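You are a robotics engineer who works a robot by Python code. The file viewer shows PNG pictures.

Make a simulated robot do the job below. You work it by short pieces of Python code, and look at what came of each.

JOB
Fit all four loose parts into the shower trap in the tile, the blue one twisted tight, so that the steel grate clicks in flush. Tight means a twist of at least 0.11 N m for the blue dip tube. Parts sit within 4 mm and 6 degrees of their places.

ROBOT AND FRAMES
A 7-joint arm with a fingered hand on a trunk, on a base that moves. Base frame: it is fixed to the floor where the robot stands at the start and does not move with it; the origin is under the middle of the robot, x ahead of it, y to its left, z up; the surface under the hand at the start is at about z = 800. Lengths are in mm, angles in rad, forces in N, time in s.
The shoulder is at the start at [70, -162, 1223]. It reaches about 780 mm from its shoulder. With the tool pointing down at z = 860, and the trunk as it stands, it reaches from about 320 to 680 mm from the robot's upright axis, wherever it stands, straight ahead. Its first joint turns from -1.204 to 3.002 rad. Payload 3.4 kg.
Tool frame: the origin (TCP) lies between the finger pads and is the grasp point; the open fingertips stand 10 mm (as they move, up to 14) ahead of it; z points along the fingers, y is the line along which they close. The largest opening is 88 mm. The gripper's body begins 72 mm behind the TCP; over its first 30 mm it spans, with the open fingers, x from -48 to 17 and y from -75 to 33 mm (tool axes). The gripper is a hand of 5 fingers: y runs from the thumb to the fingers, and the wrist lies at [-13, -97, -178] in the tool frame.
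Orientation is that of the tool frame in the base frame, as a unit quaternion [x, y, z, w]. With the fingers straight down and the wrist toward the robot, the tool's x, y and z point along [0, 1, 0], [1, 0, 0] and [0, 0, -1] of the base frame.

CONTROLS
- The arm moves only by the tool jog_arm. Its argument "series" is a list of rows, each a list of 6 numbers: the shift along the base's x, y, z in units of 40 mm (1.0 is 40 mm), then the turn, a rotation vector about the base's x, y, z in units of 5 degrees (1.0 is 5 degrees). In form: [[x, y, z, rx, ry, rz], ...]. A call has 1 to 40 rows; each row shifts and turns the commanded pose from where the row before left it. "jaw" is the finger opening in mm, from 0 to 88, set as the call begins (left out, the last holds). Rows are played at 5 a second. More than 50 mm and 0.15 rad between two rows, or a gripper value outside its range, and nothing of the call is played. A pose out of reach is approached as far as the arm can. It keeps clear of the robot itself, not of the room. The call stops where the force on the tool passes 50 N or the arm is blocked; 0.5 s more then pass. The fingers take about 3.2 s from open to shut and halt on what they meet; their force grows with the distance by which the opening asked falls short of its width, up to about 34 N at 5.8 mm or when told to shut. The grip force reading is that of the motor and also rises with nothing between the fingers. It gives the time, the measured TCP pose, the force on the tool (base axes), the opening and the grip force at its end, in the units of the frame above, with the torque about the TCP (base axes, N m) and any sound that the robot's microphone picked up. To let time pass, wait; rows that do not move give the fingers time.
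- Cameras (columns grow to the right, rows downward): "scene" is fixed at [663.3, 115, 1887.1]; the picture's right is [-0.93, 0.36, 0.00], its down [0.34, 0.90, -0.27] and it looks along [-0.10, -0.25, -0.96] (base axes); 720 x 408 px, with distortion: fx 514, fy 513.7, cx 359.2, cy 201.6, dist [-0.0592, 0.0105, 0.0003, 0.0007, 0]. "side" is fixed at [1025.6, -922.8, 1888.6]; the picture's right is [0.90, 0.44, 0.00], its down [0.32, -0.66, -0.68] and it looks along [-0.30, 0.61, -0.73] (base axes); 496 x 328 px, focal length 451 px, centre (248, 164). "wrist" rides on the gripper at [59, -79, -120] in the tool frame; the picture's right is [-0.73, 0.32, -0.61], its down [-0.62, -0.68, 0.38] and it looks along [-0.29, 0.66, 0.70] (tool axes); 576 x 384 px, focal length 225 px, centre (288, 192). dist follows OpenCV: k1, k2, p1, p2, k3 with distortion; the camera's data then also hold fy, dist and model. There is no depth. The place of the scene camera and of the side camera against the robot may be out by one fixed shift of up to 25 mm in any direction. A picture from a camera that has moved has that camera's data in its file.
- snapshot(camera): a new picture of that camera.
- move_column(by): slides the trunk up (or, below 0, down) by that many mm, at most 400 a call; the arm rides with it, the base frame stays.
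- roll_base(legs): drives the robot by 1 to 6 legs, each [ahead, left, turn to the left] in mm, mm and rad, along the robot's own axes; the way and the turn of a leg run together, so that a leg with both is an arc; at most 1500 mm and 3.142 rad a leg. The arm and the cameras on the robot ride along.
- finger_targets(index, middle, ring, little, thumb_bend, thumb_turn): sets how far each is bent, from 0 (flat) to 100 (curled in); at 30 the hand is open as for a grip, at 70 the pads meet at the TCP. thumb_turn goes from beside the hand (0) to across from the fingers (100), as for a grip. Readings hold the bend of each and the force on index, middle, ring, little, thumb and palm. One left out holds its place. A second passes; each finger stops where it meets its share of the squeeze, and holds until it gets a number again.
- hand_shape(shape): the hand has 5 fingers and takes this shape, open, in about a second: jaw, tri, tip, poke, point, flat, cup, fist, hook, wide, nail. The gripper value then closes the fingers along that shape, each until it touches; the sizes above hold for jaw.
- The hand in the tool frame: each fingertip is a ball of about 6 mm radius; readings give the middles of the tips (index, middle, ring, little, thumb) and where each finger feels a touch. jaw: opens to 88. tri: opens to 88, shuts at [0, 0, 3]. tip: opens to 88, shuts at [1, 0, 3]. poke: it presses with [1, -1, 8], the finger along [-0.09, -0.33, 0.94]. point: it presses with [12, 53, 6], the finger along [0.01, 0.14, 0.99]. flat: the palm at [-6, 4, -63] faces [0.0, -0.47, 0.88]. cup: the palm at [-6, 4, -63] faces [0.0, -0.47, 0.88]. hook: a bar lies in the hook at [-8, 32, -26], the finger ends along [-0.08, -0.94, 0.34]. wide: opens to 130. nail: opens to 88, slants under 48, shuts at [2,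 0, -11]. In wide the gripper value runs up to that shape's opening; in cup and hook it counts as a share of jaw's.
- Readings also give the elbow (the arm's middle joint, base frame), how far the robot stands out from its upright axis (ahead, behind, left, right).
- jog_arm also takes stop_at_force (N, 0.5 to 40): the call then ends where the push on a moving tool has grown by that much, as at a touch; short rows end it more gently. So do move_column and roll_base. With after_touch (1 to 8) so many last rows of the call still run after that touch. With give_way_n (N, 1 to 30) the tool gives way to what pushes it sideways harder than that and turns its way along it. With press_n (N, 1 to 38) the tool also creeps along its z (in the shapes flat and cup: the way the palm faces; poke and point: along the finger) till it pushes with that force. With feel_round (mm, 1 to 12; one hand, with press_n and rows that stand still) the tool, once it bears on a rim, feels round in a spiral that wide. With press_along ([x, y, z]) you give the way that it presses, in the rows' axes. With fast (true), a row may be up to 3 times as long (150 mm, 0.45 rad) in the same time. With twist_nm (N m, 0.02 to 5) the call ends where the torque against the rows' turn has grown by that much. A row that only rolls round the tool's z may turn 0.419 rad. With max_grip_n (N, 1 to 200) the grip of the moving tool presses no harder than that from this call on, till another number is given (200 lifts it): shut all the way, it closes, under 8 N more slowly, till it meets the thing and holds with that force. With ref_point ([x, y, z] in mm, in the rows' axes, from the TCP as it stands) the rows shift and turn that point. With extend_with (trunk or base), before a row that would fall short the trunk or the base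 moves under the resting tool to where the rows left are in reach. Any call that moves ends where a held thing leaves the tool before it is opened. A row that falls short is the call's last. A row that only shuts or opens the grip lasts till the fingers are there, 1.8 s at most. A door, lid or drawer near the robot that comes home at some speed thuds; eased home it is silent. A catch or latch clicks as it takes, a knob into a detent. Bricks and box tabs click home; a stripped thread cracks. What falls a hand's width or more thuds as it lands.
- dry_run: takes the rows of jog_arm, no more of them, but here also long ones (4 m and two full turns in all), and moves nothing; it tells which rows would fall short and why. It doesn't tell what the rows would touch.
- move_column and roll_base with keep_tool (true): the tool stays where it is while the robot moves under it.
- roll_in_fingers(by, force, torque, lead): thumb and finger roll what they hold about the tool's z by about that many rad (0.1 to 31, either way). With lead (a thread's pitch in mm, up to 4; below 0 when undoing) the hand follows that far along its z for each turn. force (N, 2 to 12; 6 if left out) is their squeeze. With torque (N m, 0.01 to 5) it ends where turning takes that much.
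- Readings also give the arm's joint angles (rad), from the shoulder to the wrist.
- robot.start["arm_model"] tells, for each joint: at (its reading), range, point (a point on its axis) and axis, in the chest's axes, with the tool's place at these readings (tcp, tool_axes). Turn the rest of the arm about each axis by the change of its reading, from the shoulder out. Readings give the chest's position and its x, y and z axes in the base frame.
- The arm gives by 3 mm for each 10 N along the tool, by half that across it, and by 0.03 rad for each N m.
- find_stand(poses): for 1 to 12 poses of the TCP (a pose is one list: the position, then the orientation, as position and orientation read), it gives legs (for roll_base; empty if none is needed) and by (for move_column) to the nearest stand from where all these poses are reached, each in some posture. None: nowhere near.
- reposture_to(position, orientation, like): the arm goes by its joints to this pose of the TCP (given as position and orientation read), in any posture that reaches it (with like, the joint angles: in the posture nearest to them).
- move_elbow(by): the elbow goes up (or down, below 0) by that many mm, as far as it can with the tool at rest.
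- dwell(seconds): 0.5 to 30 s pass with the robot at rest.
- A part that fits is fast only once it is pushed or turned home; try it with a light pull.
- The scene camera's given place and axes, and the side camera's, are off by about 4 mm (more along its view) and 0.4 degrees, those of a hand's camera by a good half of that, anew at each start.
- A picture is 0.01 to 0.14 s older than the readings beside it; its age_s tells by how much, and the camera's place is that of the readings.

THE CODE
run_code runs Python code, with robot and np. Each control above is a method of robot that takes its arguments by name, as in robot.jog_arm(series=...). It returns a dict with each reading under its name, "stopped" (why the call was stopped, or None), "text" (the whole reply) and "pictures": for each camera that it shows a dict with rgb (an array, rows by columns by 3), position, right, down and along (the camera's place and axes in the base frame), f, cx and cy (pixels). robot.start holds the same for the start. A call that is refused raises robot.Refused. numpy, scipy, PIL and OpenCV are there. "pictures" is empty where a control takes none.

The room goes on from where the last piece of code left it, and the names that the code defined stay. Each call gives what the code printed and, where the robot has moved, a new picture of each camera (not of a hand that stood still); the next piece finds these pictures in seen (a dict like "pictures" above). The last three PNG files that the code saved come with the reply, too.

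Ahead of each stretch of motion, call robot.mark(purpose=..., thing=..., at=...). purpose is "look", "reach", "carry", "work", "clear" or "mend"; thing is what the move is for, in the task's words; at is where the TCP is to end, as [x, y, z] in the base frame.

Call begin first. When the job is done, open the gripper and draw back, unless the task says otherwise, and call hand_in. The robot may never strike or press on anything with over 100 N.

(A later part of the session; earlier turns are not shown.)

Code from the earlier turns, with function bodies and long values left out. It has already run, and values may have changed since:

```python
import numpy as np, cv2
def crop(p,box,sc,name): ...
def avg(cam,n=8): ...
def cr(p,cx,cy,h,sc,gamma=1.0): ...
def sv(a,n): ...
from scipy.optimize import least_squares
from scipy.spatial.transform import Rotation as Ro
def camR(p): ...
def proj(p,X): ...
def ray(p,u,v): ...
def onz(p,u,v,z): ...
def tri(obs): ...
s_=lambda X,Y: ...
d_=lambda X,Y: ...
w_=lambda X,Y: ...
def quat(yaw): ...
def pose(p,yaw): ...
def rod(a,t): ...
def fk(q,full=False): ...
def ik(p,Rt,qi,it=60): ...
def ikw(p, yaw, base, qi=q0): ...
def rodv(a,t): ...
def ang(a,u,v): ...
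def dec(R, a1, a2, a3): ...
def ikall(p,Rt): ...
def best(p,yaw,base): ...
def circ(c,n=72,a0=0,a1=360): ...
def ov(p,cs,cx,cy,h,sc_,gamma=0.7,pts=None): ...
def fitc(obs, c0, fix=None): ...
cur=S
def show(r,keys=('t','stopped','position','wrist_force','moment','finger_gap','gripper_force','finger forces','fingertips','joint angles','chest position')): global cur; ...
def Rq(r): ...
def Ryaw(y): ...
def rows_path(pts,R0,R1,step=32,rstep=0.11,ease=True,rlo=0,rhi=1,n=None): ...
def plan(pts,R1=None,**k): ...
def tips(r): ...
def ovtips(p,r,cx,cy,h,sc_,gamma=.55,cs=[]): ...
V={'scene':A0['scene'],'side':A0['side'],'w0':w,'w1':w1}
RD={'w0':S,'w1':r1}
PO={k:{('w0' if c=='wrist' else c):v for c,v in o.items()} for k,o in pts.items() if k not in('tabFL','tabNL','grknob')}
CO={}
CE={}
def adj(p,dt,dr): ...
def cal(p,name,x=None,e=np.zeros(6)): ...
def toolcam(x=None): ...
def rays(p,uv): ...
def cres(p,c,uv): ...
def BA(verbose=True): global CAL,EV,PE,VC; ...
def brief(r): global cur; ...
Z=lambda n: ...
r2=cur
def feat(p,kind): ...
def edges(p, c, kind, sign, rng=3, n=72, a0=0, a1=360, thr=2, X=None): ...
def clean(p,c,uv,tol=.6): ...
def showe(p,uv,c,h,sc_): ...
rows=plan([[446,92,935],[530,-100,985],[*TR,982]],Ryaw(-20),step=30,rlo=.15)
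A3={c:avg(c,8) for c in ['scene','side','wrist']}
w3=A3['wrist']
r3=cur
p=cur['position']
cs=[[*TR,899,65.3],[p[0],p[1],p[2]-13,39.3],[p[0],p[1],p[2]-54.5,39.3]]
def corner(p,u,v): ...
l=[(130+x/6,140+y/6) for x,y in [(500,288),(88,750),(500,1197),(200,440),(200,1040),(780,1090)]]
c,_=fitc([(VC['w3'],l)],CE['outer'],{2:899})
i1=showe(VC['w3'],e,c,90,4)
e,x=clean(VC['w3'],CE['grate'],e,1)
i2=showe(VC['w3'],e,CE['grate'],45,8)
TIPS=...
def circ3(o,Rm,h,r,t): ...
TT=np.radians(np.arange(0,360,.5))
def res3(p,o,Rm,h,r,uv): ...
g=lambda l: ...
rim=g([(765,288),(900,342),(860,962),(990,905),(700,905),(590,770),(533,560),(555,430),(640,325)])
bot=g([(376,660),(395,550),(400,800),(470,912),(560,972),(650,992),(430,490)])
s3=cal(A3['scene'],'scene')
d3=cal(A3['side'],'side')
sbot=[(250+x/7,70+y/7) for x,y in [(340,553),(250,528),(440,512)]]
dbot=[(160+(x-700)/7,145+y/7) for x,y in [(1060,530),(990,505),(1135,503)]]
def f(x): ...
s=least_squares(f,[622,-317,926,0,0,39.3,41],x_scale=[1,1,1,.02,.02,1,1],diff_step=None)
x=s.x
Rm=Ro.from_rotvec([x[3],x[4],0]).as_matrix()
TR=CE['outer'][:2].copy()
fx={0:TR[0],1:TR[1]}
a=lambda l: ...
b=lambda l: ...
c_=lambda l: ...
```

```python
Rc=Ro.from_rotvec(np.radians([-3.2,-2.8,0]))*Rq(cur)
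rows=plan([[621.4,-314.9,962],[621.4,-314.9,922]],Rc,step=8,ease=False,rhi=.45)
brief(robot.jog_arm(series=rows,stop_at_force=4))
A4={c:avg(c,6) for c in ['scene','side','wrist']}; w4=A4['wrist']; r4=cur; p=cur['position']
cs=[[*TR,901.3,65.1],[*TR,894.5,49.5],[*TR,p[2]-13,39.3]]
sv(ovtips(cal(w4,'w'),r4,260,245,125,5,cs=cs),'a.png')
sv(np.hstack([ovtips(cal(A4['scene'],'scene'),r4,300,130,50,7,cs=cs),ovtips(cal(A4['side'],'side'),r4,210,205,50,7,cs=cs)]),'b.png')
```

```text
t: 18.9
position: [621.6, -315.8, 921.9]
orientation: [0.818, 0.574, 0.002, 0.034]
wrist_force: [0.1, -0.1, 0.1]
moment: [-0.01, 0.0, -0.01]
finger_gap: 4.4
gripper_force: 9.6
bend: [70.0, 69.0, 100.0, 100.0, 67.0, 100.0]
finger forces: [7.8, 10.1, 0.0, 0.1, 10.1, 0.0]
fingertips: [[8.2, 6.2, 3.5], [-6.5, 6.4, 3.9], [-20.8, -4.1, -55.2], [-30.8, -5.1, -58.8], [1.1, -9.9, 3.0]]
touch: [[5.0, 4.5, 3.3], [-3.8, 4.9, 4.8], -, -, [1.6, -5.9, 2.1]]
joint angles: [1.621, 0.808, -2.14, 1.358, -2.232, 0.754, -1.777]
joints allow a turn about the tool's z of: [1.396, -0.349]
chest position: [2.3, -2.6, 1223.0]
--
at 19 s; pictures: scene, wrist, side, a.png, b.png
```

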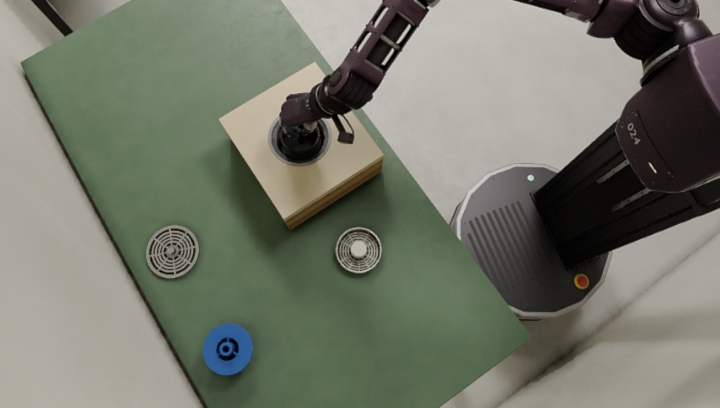

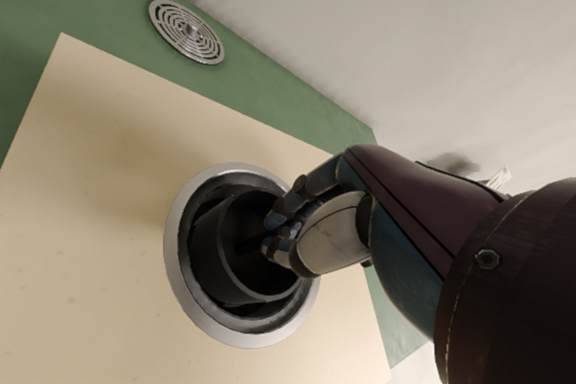

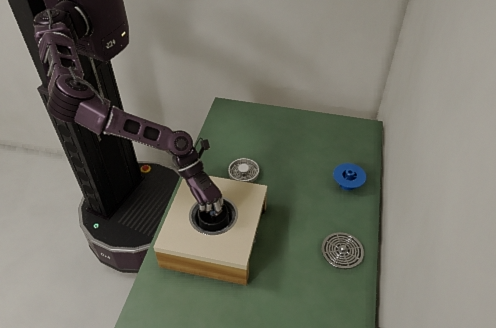

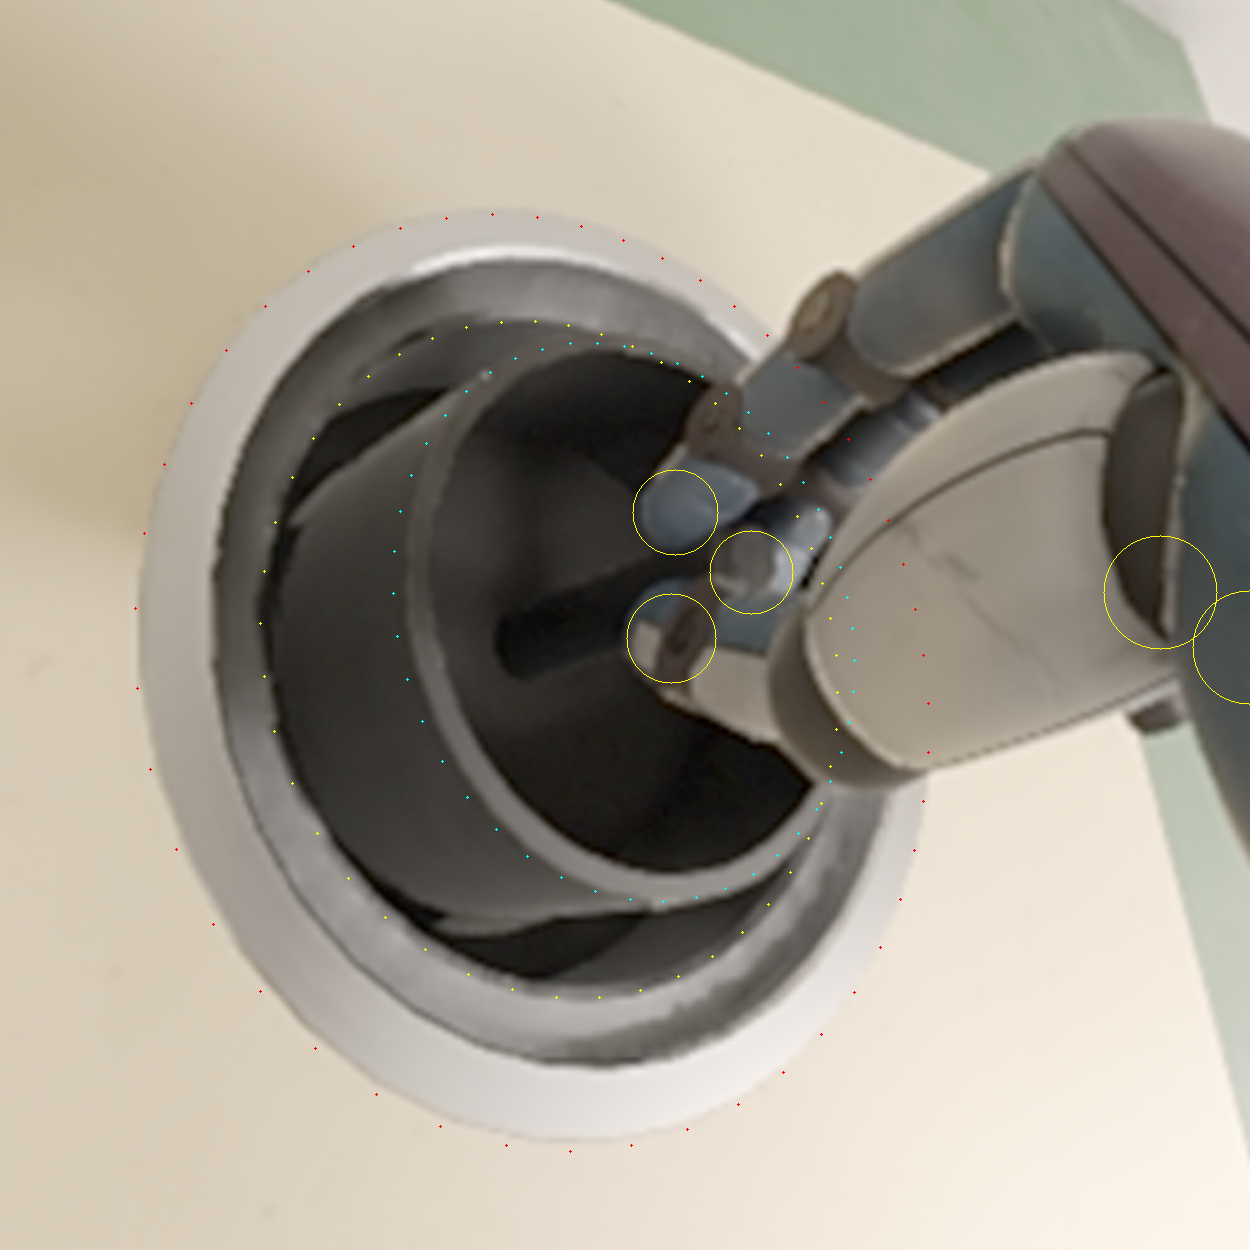

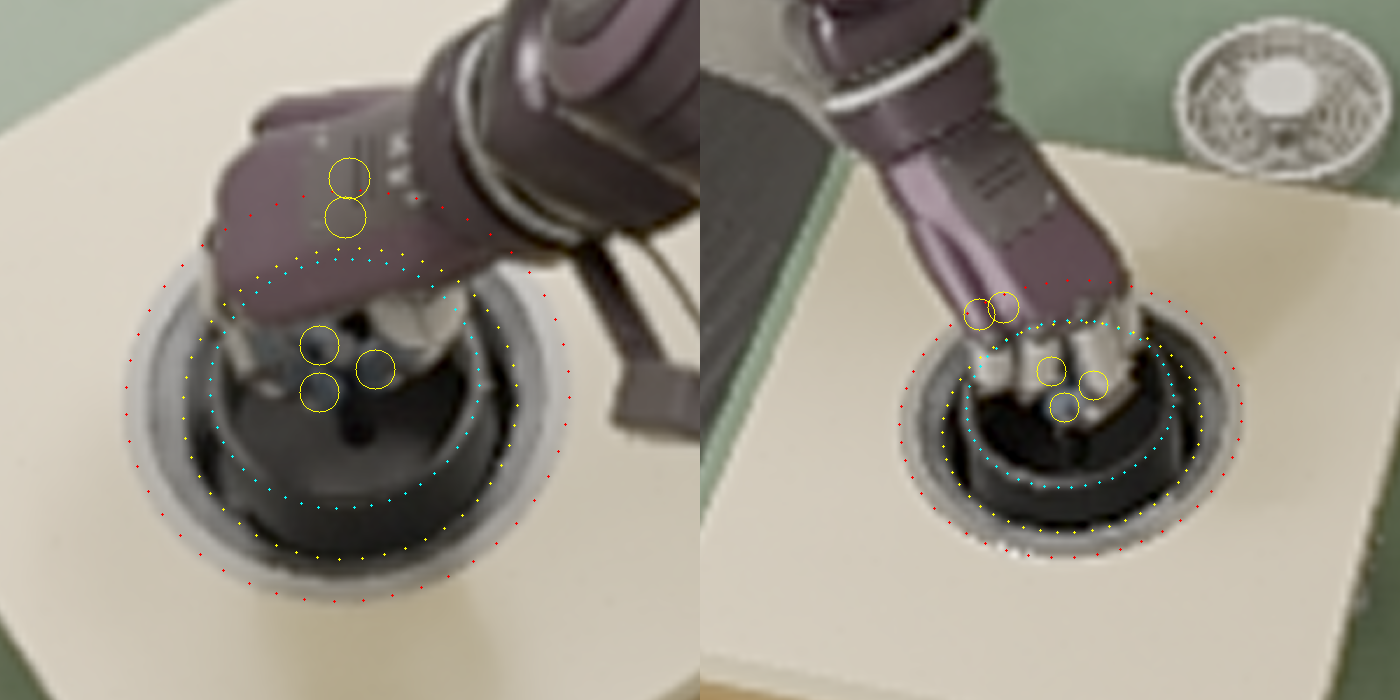

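```python
def addw(name,p,r):
    V[name]=p; RD[name]=r; VC[name]=cal(p,'w')
def adde(k,v,kind,sg,rng=3,n=120,tol=.6,c=None,**kw):
    c=CE[k] if c is None else c
    e=edges(VC[v],c,kind,sg,rng=rng,n=n,**kw); e,x=clean(VC[v],c,e,tol); CO.setdefault(k,{})[v]=e; print(k,v,len(e),x); return e
addw('w4',w4,r4)
adde('outer','w4','warm',1); adde('grate','w4','green',1,tol=1)
PO['tileFL']['w4']=corner(w4,61,32); PO['tileNR']['w3']=(345.7,367.3)
BA()
TR=CE['outer'][:2].copy()
g4=lambda l:[(135+x/5,120+y/5) for x,y in l]
rim4=g4([(405,580),(425,460),(440,730),(530,850),(670,902),(780,860),(600,337)])
s4=cal(A4['scene'],'scene'); d4=cal(A4['side'],'side')
def f(x):
    Rm=Ro.from_rotvec([x[3],x[4],0]).as_matrix(); o=x[:3]
    return np.r_[res3(VC['w4'],o,Rm,x[6],x[5],rim4),res3(VC['w4'],o,Rm,0,x[5],bot),
      proj(VC['w4'],o+Rm[:,2]*58)[0]-g4([(748,563)])[0],(x[5]-39.3)/.3,(x[6]-41.5)/1,(o[2]+54-r4['position'][2])/1.]
s=least_squares(f,[622,-315,868,0,0,39.3,41],x_scale=[1,1,1,.02,.02,1,1]); x=s.x; print(x,np.degrees(x[3:5]),s.fun.std())
Rm=Ro.from_rotvec([x[3],x[4],0]).as_matrix(); print('rim',x[:3]+Rm[:,2]*41,'post',x[:3]+Rm[:,2]*58)
```

```text
outer w4 95 [ 623.33 -315.38   65.27]
grate w4 91 [ 965.48 -206.15   59.8 ]
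cost 85.9 1327 cal/sig [-0.22  0.18 -0.58 -0.8  -1.17  0.61  0.18 -0.18  0.13  0.72  1.32 -0.8   0.85  0.66 -1.35  0.33 -0.57  0.85  2.01  0.41  2.11]
w0 [0.48 0.91 0.24] [-0.   -1.21 -0.32]
w1 [-0.11 -0.38  0.03] [ 0.69 -0.38  0.26]
w2 [0.05 0.2  0.08] [-1.41  0.12  0.65]
w3 [ 0.02 -0.58 -0.37] [ 0.41  0.45 -0.63]
w4 [-0.41  0.05 -0.01] [2.07 1.49 1.48]
post [470.94  94.42 858.1 ]
bluehub [900.45  30.88 856.04]
strknob [587.96 -66.87 822.69]
tileFL [ 710.51 -161.78  898.52]
tileNL [ 476.93 -215.98  901.96]
tileNR [ 535.67 -469.56  899.74]
tileFR [ 768.84 -414.36  900.45]
outer [ 622.39 -315.28  901.28   65.16] {'scene': 0.19, 'side': 0.38, 'w0': 0.26, 'w3': 0.17, 'w4': 0.21}
flange [900.46  30.87 840.97  49.67] {'scene': 0.18, 'side': 0.22, 'w0': 0.24}
grate [ 961.31 -206.4   802.11   58.45] {'scene': 0.24, 'side': 0.17, 'w3': 0.32, 'w4': 0.39}
strK [588.06 -66.8  822.65  17.24] {'scene': 0.27, 'side': 0.2, 'w0': 0.23}
strR [588.07 -66.8  816.03  48.74] {'scene': 0.16, 'w0': 0.16}
[ 622.05 -317.56  868.59   -0.02   -0.01   39.54   41.08] [-1.16 -0.29] 0.622519863770436
rim [ 621.84 -316.72  909.58] post [ 621.75 -316.38  926.58]
at 19 s; pictures: none, as the robot has not moved
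```

```python
def rel(*ds): return [[d[0]/40,d[1]/40,d[2]/40]+[a/5 for a in (list(d[3:])+[0,0,0])[:3]] for d in ds]
rows=rel((.4,1.5,-3))+rel((0,0,-5))*9+rel((0,0,-2.5))*7
brief(robot.jog_arm(series=rows,stop_at_force=3))
def look(cs,n=4):
    A={c:avg(c,n) for c in ['scene','side','wrist']}
    sv(ovtips(cal(A['wrist'],'w'),cur,280,235,135,5,cs=cs),'a.png')
    s_c=cal(A['scene'],'scene'); d_c=cal(A['side'],'side'); p=cur['position']
    sv(np.hstack([ovtips(s_c,cur,*proj(s_c,p)[0].round(),50,7,cs=cs),ovtips(d_c,cur,*proj(d_c,p)[0].round(),50,7,cs=cs)]),'b.png')
    return A
A5=look([[*TR,901.3,65.1],[*TR,cur['position'][2]-13,39.3]]); r5=cur
```

```text
t: 20.4
position: [620.8, -314.2, 910.8]
orientation: [0.818, 0.574, 0.001, 0.033]
wrist_force: [0.3, -0.7, 0.4]
moment: [0.0, -0.01, -0.04]
finger_gap: 4.3
gripper_force: 11.7
bend: [69.0, 69.0, 100.0, 100.0, 67.0, 100.0]
finger forces: [9.1, 10.5, 0.1, 0.0, 10.5, 0.0]
fingertips: [[6.1, 7.4, 3.7], [-8.0, 6.1, 3.1], [-20.8, -4.1, -55.2], [-30.8, -5.1, -58.8], [1.3, -9.0, 1.6]]
touch: [[4.2, 5.2, 3.7], [-5.6, 4.7, 4.8], -, -, [1.5, -5.1, 2.0]]
joint angles: [1.592, 0.796, -2.135, 1.339, -2.253, 0.742, -1.756]
joints allow a turn about the tool's z of: [1.396, -0.349]
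chest position: [2.3, -2.5, 1223.0]
stopped in row 5: the force on the tool changed by as much as was asked; the commanded pose now lies on the row's line, as far along as the tool got
--
at 20 s; pictures: scene, wrist, side, a.png, b.png
```

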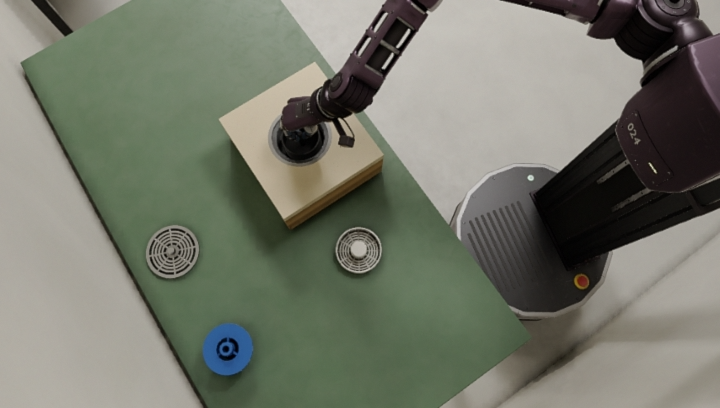

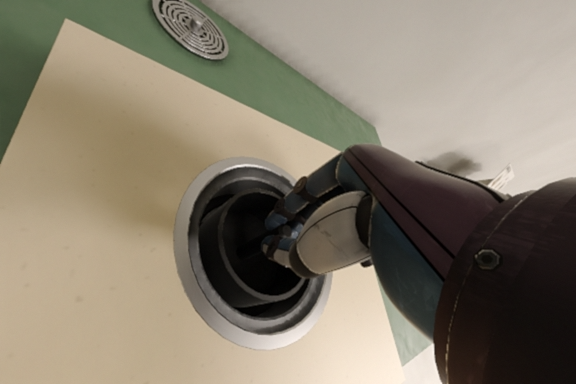

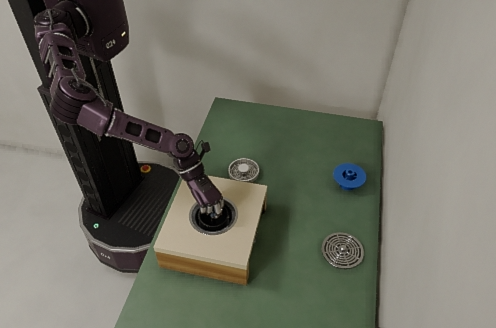

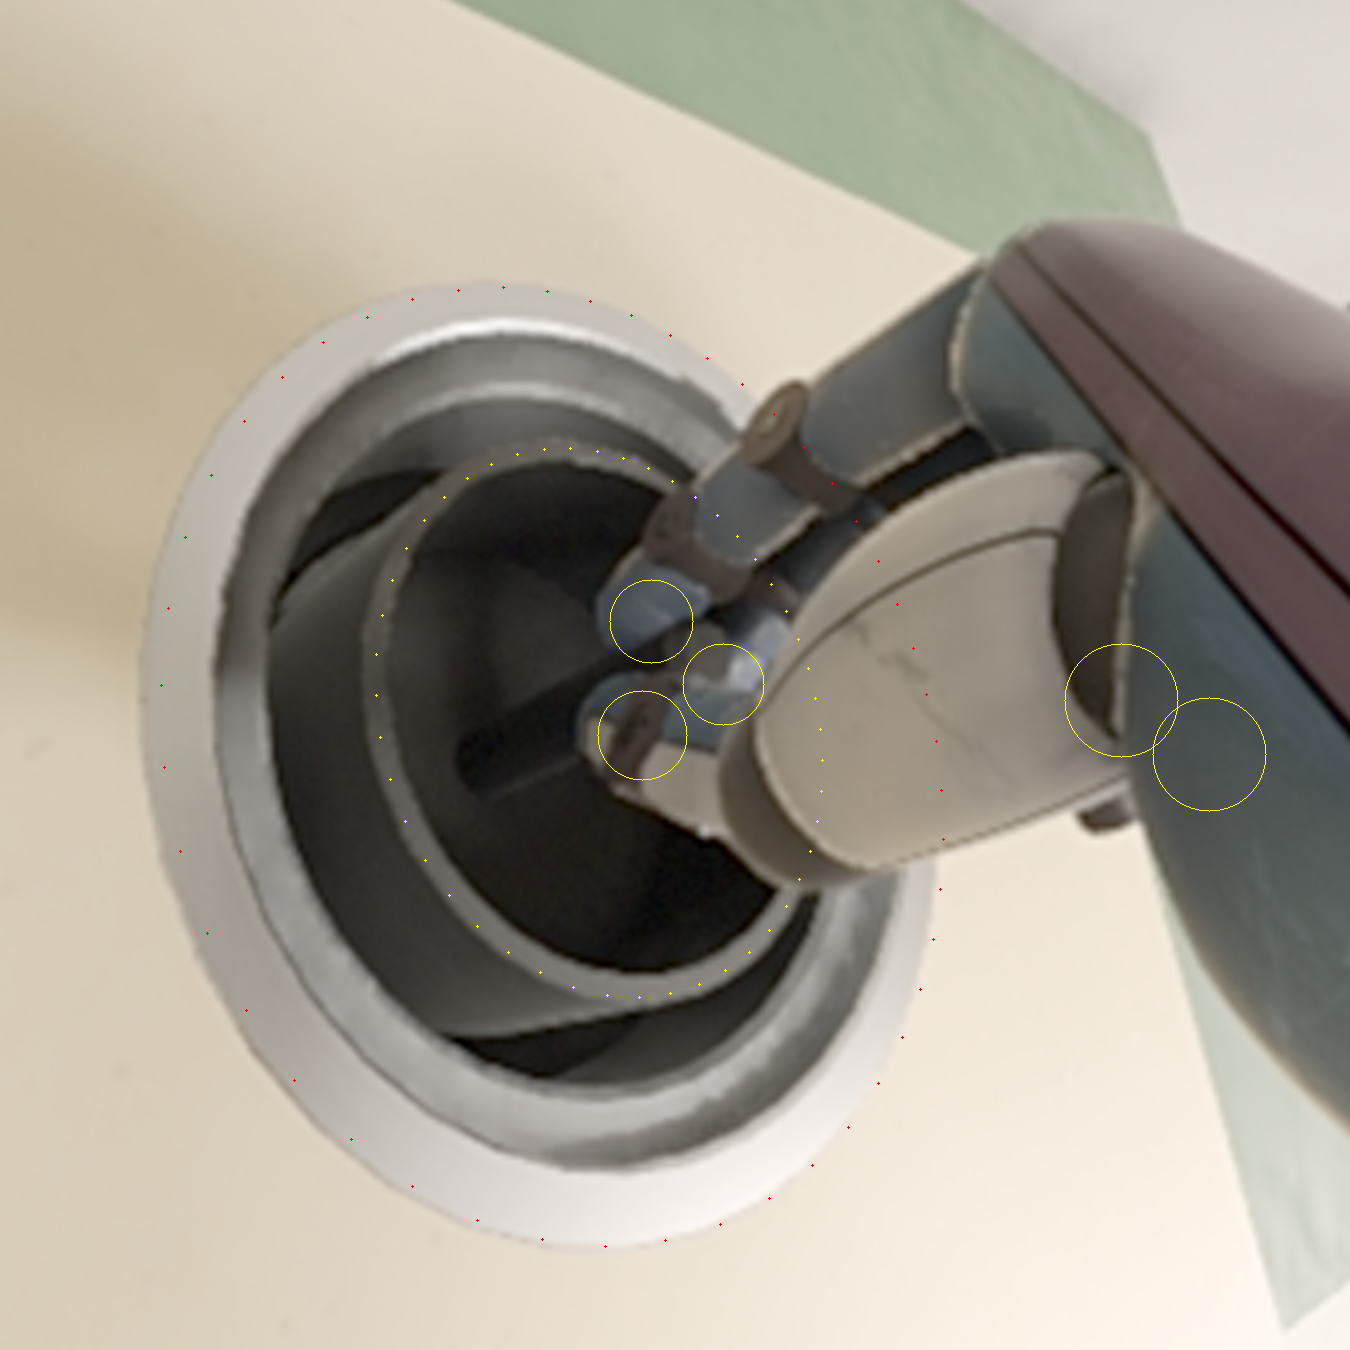

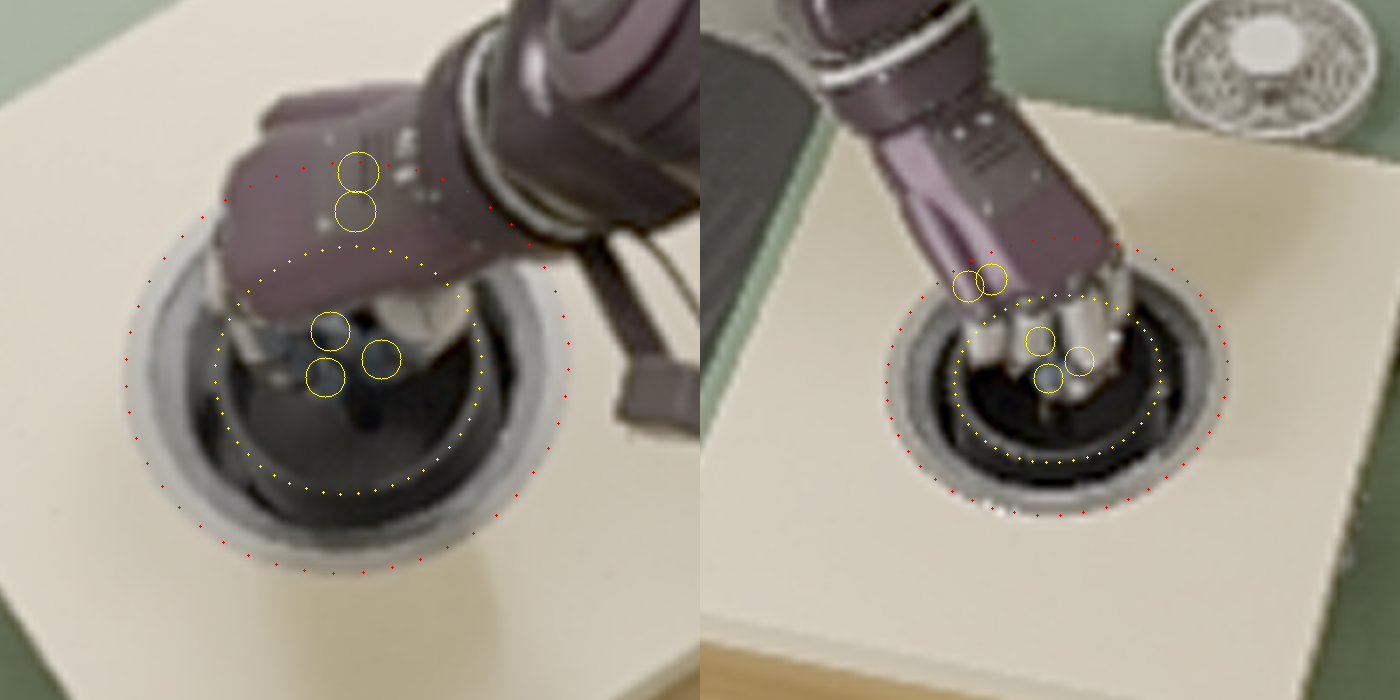

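```python
w5=avg('wrist',12); addw('w5',w5,r5)
e=adde('outer','w5','warm',1,rng=6); e=adde('outer','w5','warm',1,rng=2,c=[*clean(VC['w5'],CE['outer'],e)[1][:2],901.3,65.2]); adde('grate','w5','green',1,tol=1,rng=5)
PO['tileFL']['w5']=corner(w5,66,18)
BA()
TR=CE['outer'][:2].copy()
def edges3(p,o,Rm,h,r,kind,sign,rng=3,a0=0,a1=360,n=90,thr=1):
    q=dict(p); q['position']=Rm.T@(p['position']-o); q['right'],q['down'],q['along']=camR(p)@Rm
    return edges(q,[0,0,h,r],kind,sign,rng,n,a0,a1,thr)
ims=[]
for v in ['w2','w3','w4','w5']:
    ims.append(cr(V[v],250,245,70,5,.45))
sv(np.vstack([np.hstack(ims[:2]),np.hstack(ims[2:])]),'a.png')
```

```text
outer w5 93 [ 622.39 -313.54   65.34]
outer w5 95 [ 622.41 -313.54   65.33]
grate w5 86 [ 964.17 -204.37   59.1 ]
cost 100.2 1516 cal/sig [-0.23  0.21 -0.63 -0.82 -1.26  0.6   0.13 -0.17  0.18  0.73  1.46 -0.8   0.84  0.71 -1.35  0.4  -0.61  1.03  2.18  0.63  2.28]
w0 [0.51 1.05 0.23] [-0.2  -1.29 -0.6 ]
w1 [-0.11 -0.34  0.02] [ 0.66 -0.35  0.25]
w2 [0.06 0.19 0.12] [-1.61 -0.09  0.62]
w3 [-0.07 -0.23 -0.29] [ 0.29  0.59 -1.36]
w4 [-0.53  0.45  0.1 ] [1.97 1.57 0.66]
w5 [ 0.13 -1.4  -0.18] [0.51 0.29 1.99]
post [470.91  94.46 858.22]
bluehub [900.11  31.05 855.83]
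strknob [587.87 -66.7  822.77]
tileFL [ 710.4  -161.61  898.73]
tileNL [ 476.99 -215.73  902.05]
tileNR [ 535.69 -469.08  899.7 ]
tileFR [ 768.67 -413.9   900.39]
outer [ 622.35 -314.9   901.31   65.12] {'scene': 0.19, 'side': 0.38, 'w0': 0.27, 'w3': 0.17, 'w4': 0.21, 'w5': 0.21}
flange [900.12  31.04 840.92  49.63] {'scene': 0.18, 'side': 0.22, 'w0': 0.24}
grate [ 960.97 -206.06  802.17   58.41] {'scene': 0.25, 'side': 0.17, 'w3': 0.32, 'w4': 0.38, 'w5': 0.38}
strK [587.97 -66.63 822.72  17.23] {'scene': 0.27, 'side': 0.2, 'w0': 0.23}
strR [587.98 -66.63 816.08  48.71] {'scene': 0.16, 'w0': 0.16}
at 20 s; pictures: a.png
```

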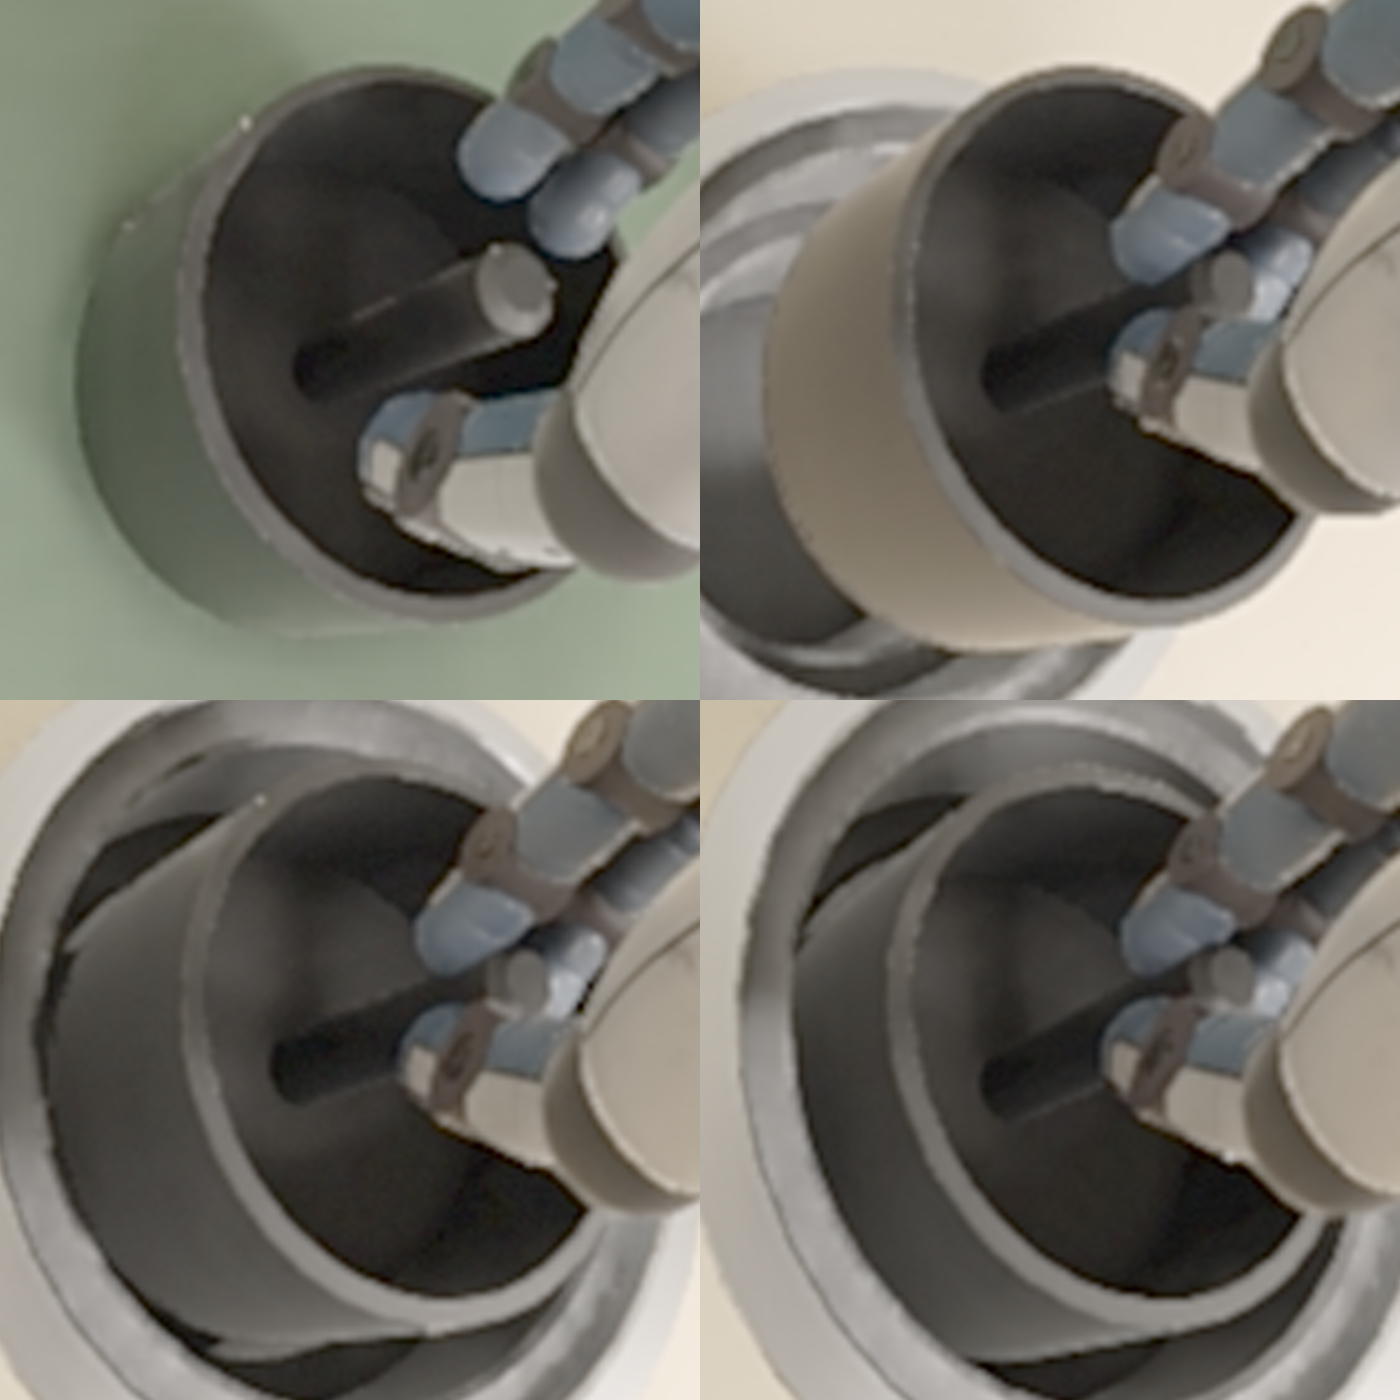

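```python
gg=lambda x,y:(180+(x%700)/5,175+(y%700)/5)
obs={'w2':((322,372),(515,290)),'w3':((1008,383),(1213,290)),'w4':((297,1072),(512,988)),'w5':((1006,1088),(1210,985))}
for v,(pb,pt) in obs.items():
    z=RD[v]['position'][2]; B=onz(VC[v],*gg(*pb),z-54.2+3); Tp=onz(VC[v],*gg(*pt),z+3.8)
    ax=(Tp-B)/np.linalg.norm(Tp-B); Rm=Ro.from_rotvec(np.cross([0,0,1],ax)).as_matrix(); o=B-3*ax
    e=edges3(VC[v],o,Rm,41.3,37,'lum',1,rng=2.5,a0=-20 if v!='w2' else 10,a1=180 if v!='w2' else 205)
    def f(x):
        Rm=Ro.from_rotvec([x[3],x[4],0]).as_matrix(); o=x[:3]
        return np.r_[res3(VC[v],o,Rm,41.3,x[5],e)*.5,proj(VC[v],o+Rm[:,2]*58)[0]-gg(*pt),proj(VC[v],o+Rm[:,2]*3)[0]-gg(*pb),(o[2]+54.2-z)]
    s=least_squares(f,[*o,0,0,37],x_scale=[1,1,1,.02,.02,1],loss='soft_l1')
    print(v,RD[v]['position'],'base',B,'top',Tp,'| fit',s.x[:3],np.degrees(s.x[3:5]),s.x[5].round(2),len(e),s.fun.std().round(2))
print(TR)
```

```text
w2 [446.1, 91.9, 854.2] base [448.91  92.12 803.  ] top [448.36  92.68 858.  ] | fit [449.56  92.2  800.02] [-0.26 -0.67] 36.7 68 0.26
w3 [621.4, -317.9, 980.5] base [ 619.22 -314.64  929.3 ] top [ 621.33 -315.84  984.3 ] | fit [ 619.27 -314.32  926.18] [2.63 2.42] 38.58 35 0.36
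w4 [621.6, -315.8, 921.9] base [ 622.54 -314.83  870.7 ] top [ 621.57 -315.47  925.7 ] | fit [ 623.18 -314.79  867.64] [ 1.84 -0.89] 36.92 69 0.23
w5 [620.8, -314.2, 910.8] base [ 620.5  -314.88  859.6 ] top [ 622.1  -313.11  914.6 ] | fit [ 621.4  -314.97  856.6 ] [-0.85  1.14] 36.48 45 0.32
[ 622.35 -314.9 ]
at 20 s; pictures: none, as the robot has not moved
```

```python
rows=rel((.3,-1.3,-2))+rel((0,0,-4))*9+rel((0,0,-2.5))*6
brief(robot.jog_arm(series=rows,stop_at_force=4))
A6=look([[*TR,901.3,65.1],[*TR,cur['position'][2]-13,39.3]]); r6=cur
```

```text
t: 24.1
position: [621.5, -314.2, 865.9]
orientation: [0.818, 0.574, 0.002, 0.034]
wrist_force: [0.3, 0.1, 0.5]
moment: [0.03, -0.01, -0.04]
finger_gap: 4.5
gripper_force: 13.2
bend: [70.0, 69.0, 100.0, 100.0, 67.0, 100.0]
finger forces: [6.0, 7.8, 0.0, 0.0, 11.7, 0.1]
fingertips: [[7.3, 5.2, 3.1], [-8.0, 6.1, 3.1], [-20.8, -4.1, -55.2], [-30.8, -5.1, -58.8], [0.1, -9.6, 1.8]]
touch: [[4.3, 4.0, 3.1], [-4.9, 4.9, 4.0], -, -, [-0.8, -5.4, 1.9]]
joint angles: [1.471, 0.745, -2.122, 1.23, -2.325, 0.668, -1.695]
joints allow a turn about the tool's z of: [1.222, -0.349]
chest position: [2.1, -2.3, 1223.0]
stopped in row 16: the force on the tool changed by as much as was asked; the commanded pose now lies on the row's line, as far along as the tool got
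--
at 24 s; pictures: scene, wrist, side, a.png, b.png
```

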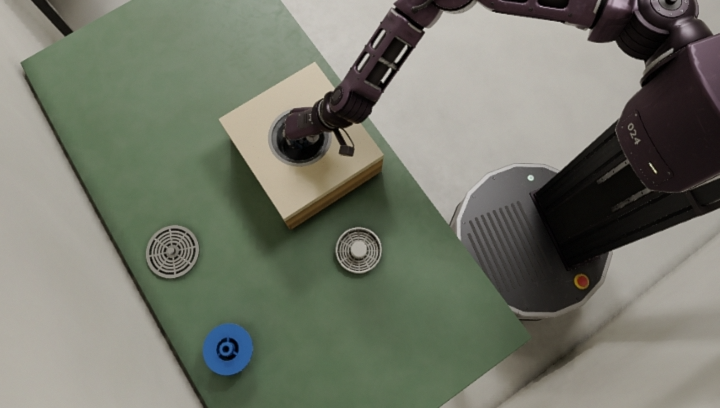

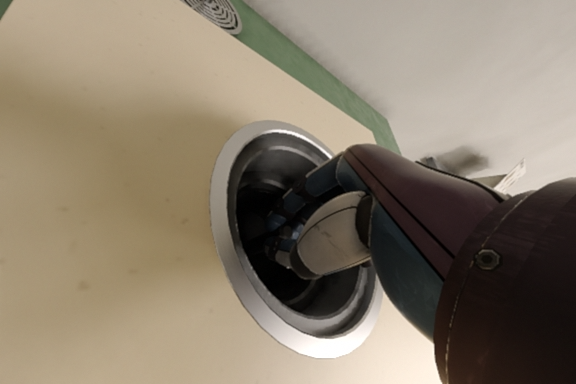

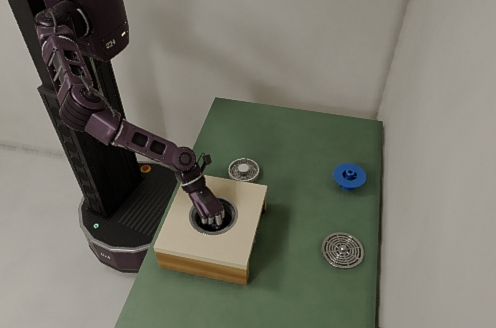

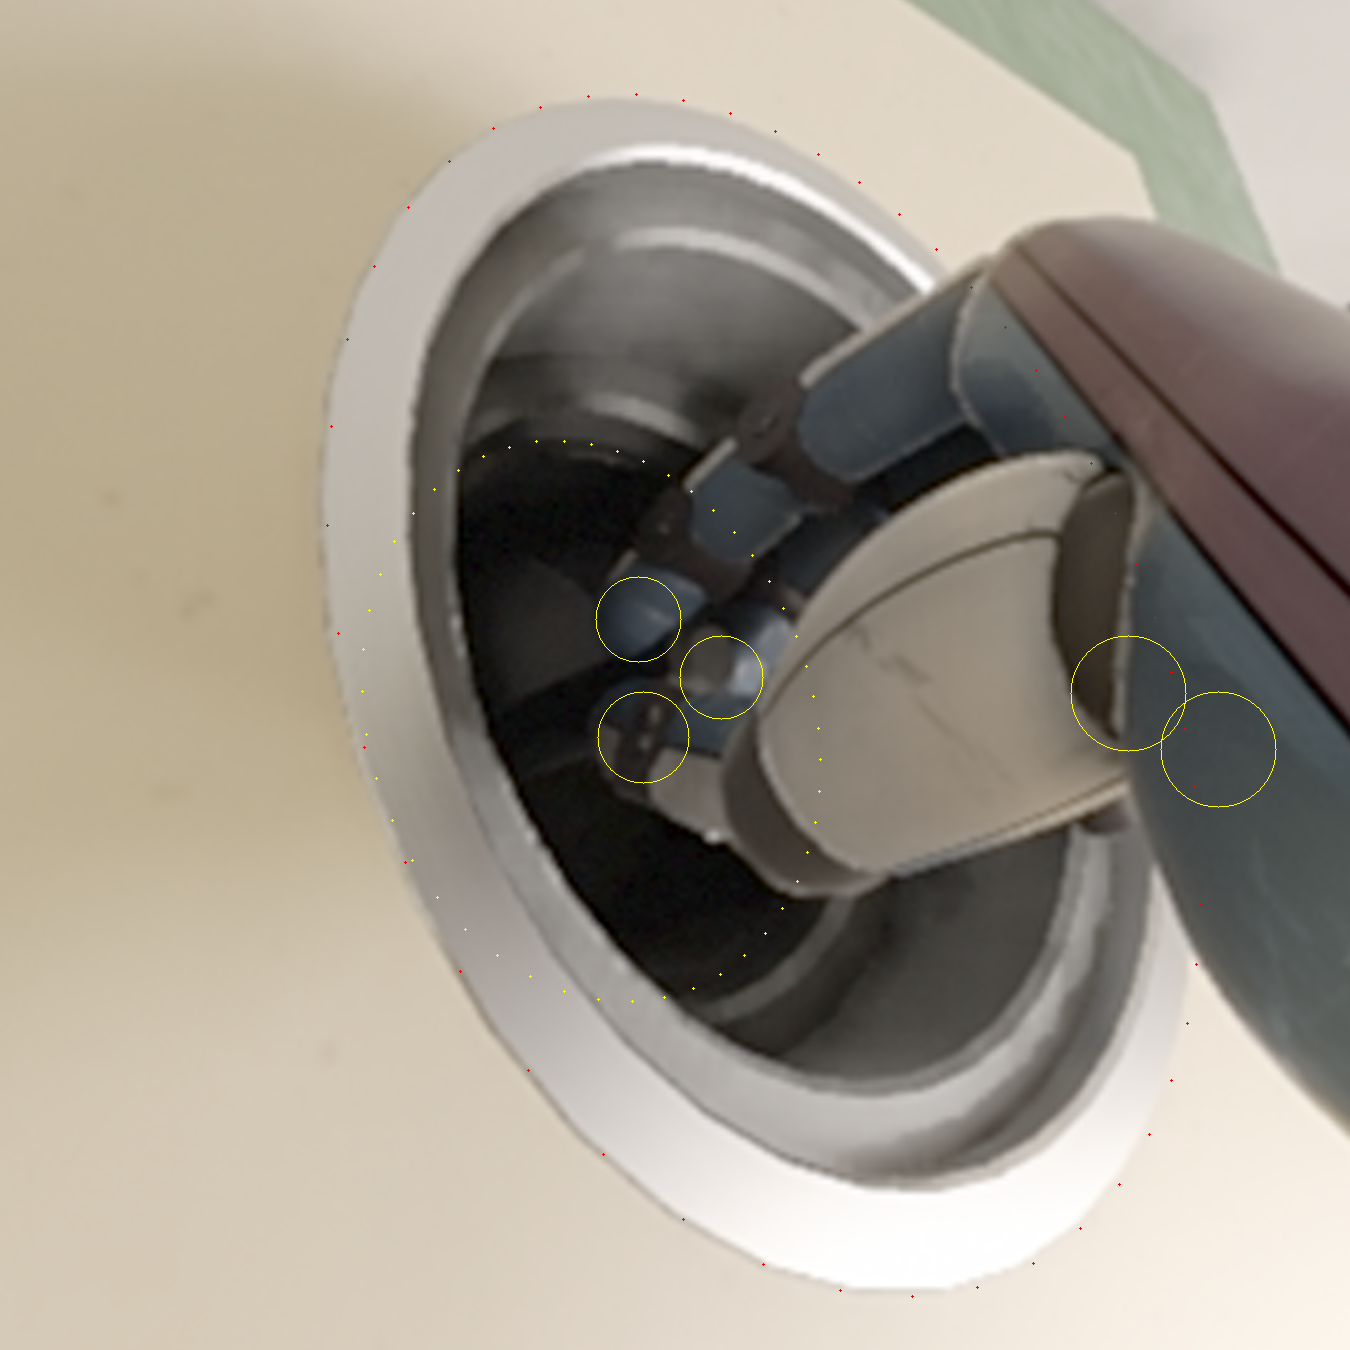

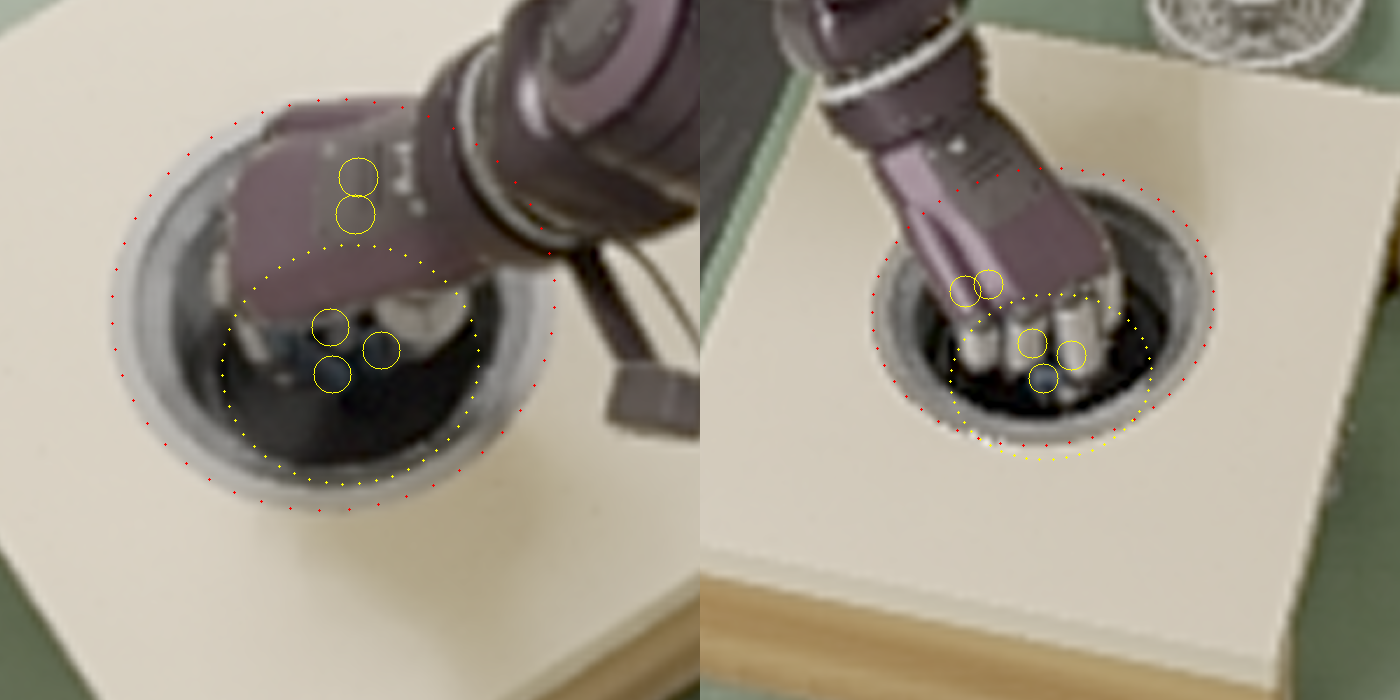

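```python
addw('w6',A6['wrist'],r6); adde('outer','w6','warm',1,rng=4)
robot.mark(purpose='work',thing='black cup',at=[621.5,-314.5,864])
brief(robot.jog_arm(series=rel((0,0,-1.5),(0,0,-1.5))+Z(2)))
```

```text
outer w6 76 [ 621.74 -313.44   64.08]
t: 25.0
position: [621.1, -313.8, 863.9]
orientation: [0.818, 0.574, 0.002, 0.033]
wrist_force: [-0.9, -0.1, 6.0]
mean force: [-0.4, -0.51, 5.51]
moment: [-0.03, 0.01, 0.01]
finger_gap: 4.4
gripper_force: 14.2
bend: [70.0, 70.0, 100.0, 100.0, 67.0, 100.0]
finger forces: [6.1, 9.6, 0.1, 0.0, 14.0, 0.1]
fingertips: [[7.3, 5.2, 3.1], [-8.8, 8.2, 3.1], [-20.8, -4.1, -55.2], [-30.8, -5.1, -58.8], [0.1, -9.6, 1.8]]
touch: [[4.0, 3.1, 3.6], [-6.2, 4.8, 4.3], -, -, [-1.6, -5.3, 2.2]]
joint angles: [1.468, 0.742, -2.121, 1.227, -2.33, 0.667, -1.691]
joints allow a turn about the tool's z of: [1.222, -0.349]
chest position: [-0.5, -2.6, 1222.1]
--
at 25 s; pictures: scene, wrist, side
```

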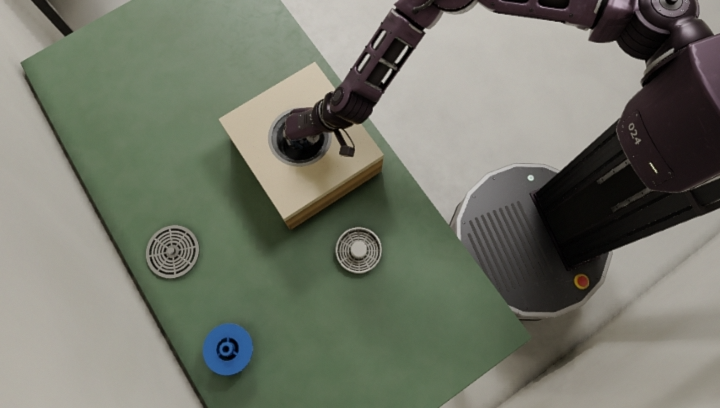

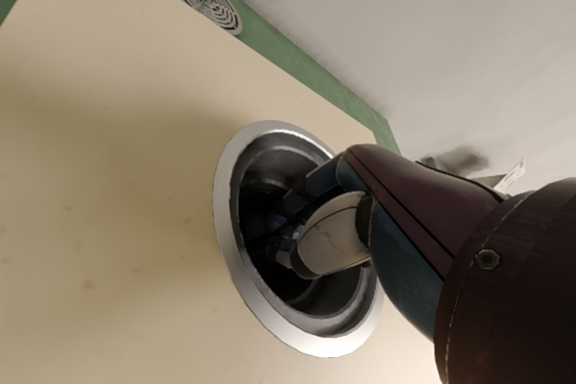

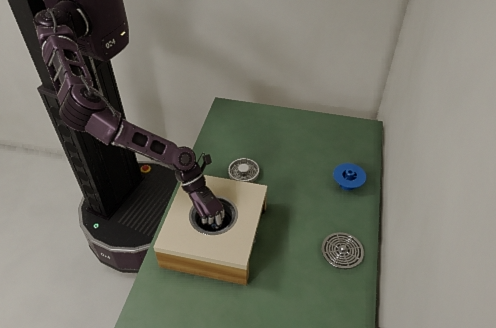

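```python
robot.mark(purpose='clear',thing='black cup',at=[622,-314,985])
brief(robot.jog_arm(series=Z(1),jaw=22))
rows=rel((0,0,5),(0,0,10),(0,0,15))+rows_path([[621.3,-314,893],[621.3,-314,985]],Rq(cur),Ryaw(-20),step=25)
brief(robot.jog_arm(series=rows))
A7={c:avg(c,8) for c in ['scene','side','wrist']}; r7=cur; addw('w7',A7['wrist'],r7)
adde('outer','w7','warm',1,rng=4); adde('grate','w7','green',1,tol=1,rng=4)
cs=[[*TR,901.3,65.1],[*TR,852,39.3],[*TR,869,6]]
sv(ov(VC['w7'],cs,215,265,85,8,.5),'a.png')
sv(np.hstack([ov(cal(A7['scene'],'scene'),cs,300,137,35,10,.5),ov(cal(A7['side'],'side'),cs,214,215,35,10,.5)]),'b.png')
```

```text
t: 27.3
position: [621.6, -313.4, 864.6]
orientation: [0.819, 0.573, 0.002, 0.033]
wrist_force: [0.2, 0.6, 0.6]
mean force: [-0.03, -0.01, 0.33]
moment: [0.0, 0.01, -0.01]
finger_gap: 23.8
gripper_force: 0.1
bend: [59.0, 60.0, 96.0, 97.0, 58.0, 100.0]
finger forces: [0.0, 0.0, 0.0, 0.1, 0.0, 0.0]
fingertips: [[7.8, 16.9, 2.9], [-7.8, 17.1, 2.7], [-21.5, -6.3, -48.9], [-30.3, -6.7, -53.1], [0.0, -18.4, 1.3]]
joint angles: [1.468, 0.74, -2.121, 1.223, -2.321, 0.667, -1.698]
joints allow a turn about the tool's z of: [1.222, -0.349]
chest position: [1.4, -1.8, 1223.3]
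--
t: 29.6
position: [625.0, -313.4, 981.3]
orientation: [0.818, 0.575, -0.002, 0.005]
wrist_force: [-0.5, 0.3, 0.2]
moment: [-0.02, -0.01, -0.01]
finger_gap: 23.7
gripper_force: 0.1
bend: [59.0, 60.0, 95.0, 96.0, 58.0, 100.0]
finger forces: [0.0, 0.0, 0.1, 0.0, 0.0, 0.1]
fingertips: [[7.8, 16.9, 2.9], [-7.8, 17.1, 2.7], [-21.5, -6.2, -46.5], [-31.1, -7.0, -52.1], [0.0, -18.4, 1.3]]
joint angles: [1.737, 0.841, -2.08, 1.375, -2.018, 0.85, -1.984]
joints allow a turn about the tool's z of: [1.222, -0.524]
chest position: [1.4, -1.8, 1223.3]
--
outer w7 111 [ 622.21 -315.23   65.09]
grate w7 120 [ 960.88 -206.6    58.46]
at 30 s; pictures: scene, wrist, side, a.png, b.png
```

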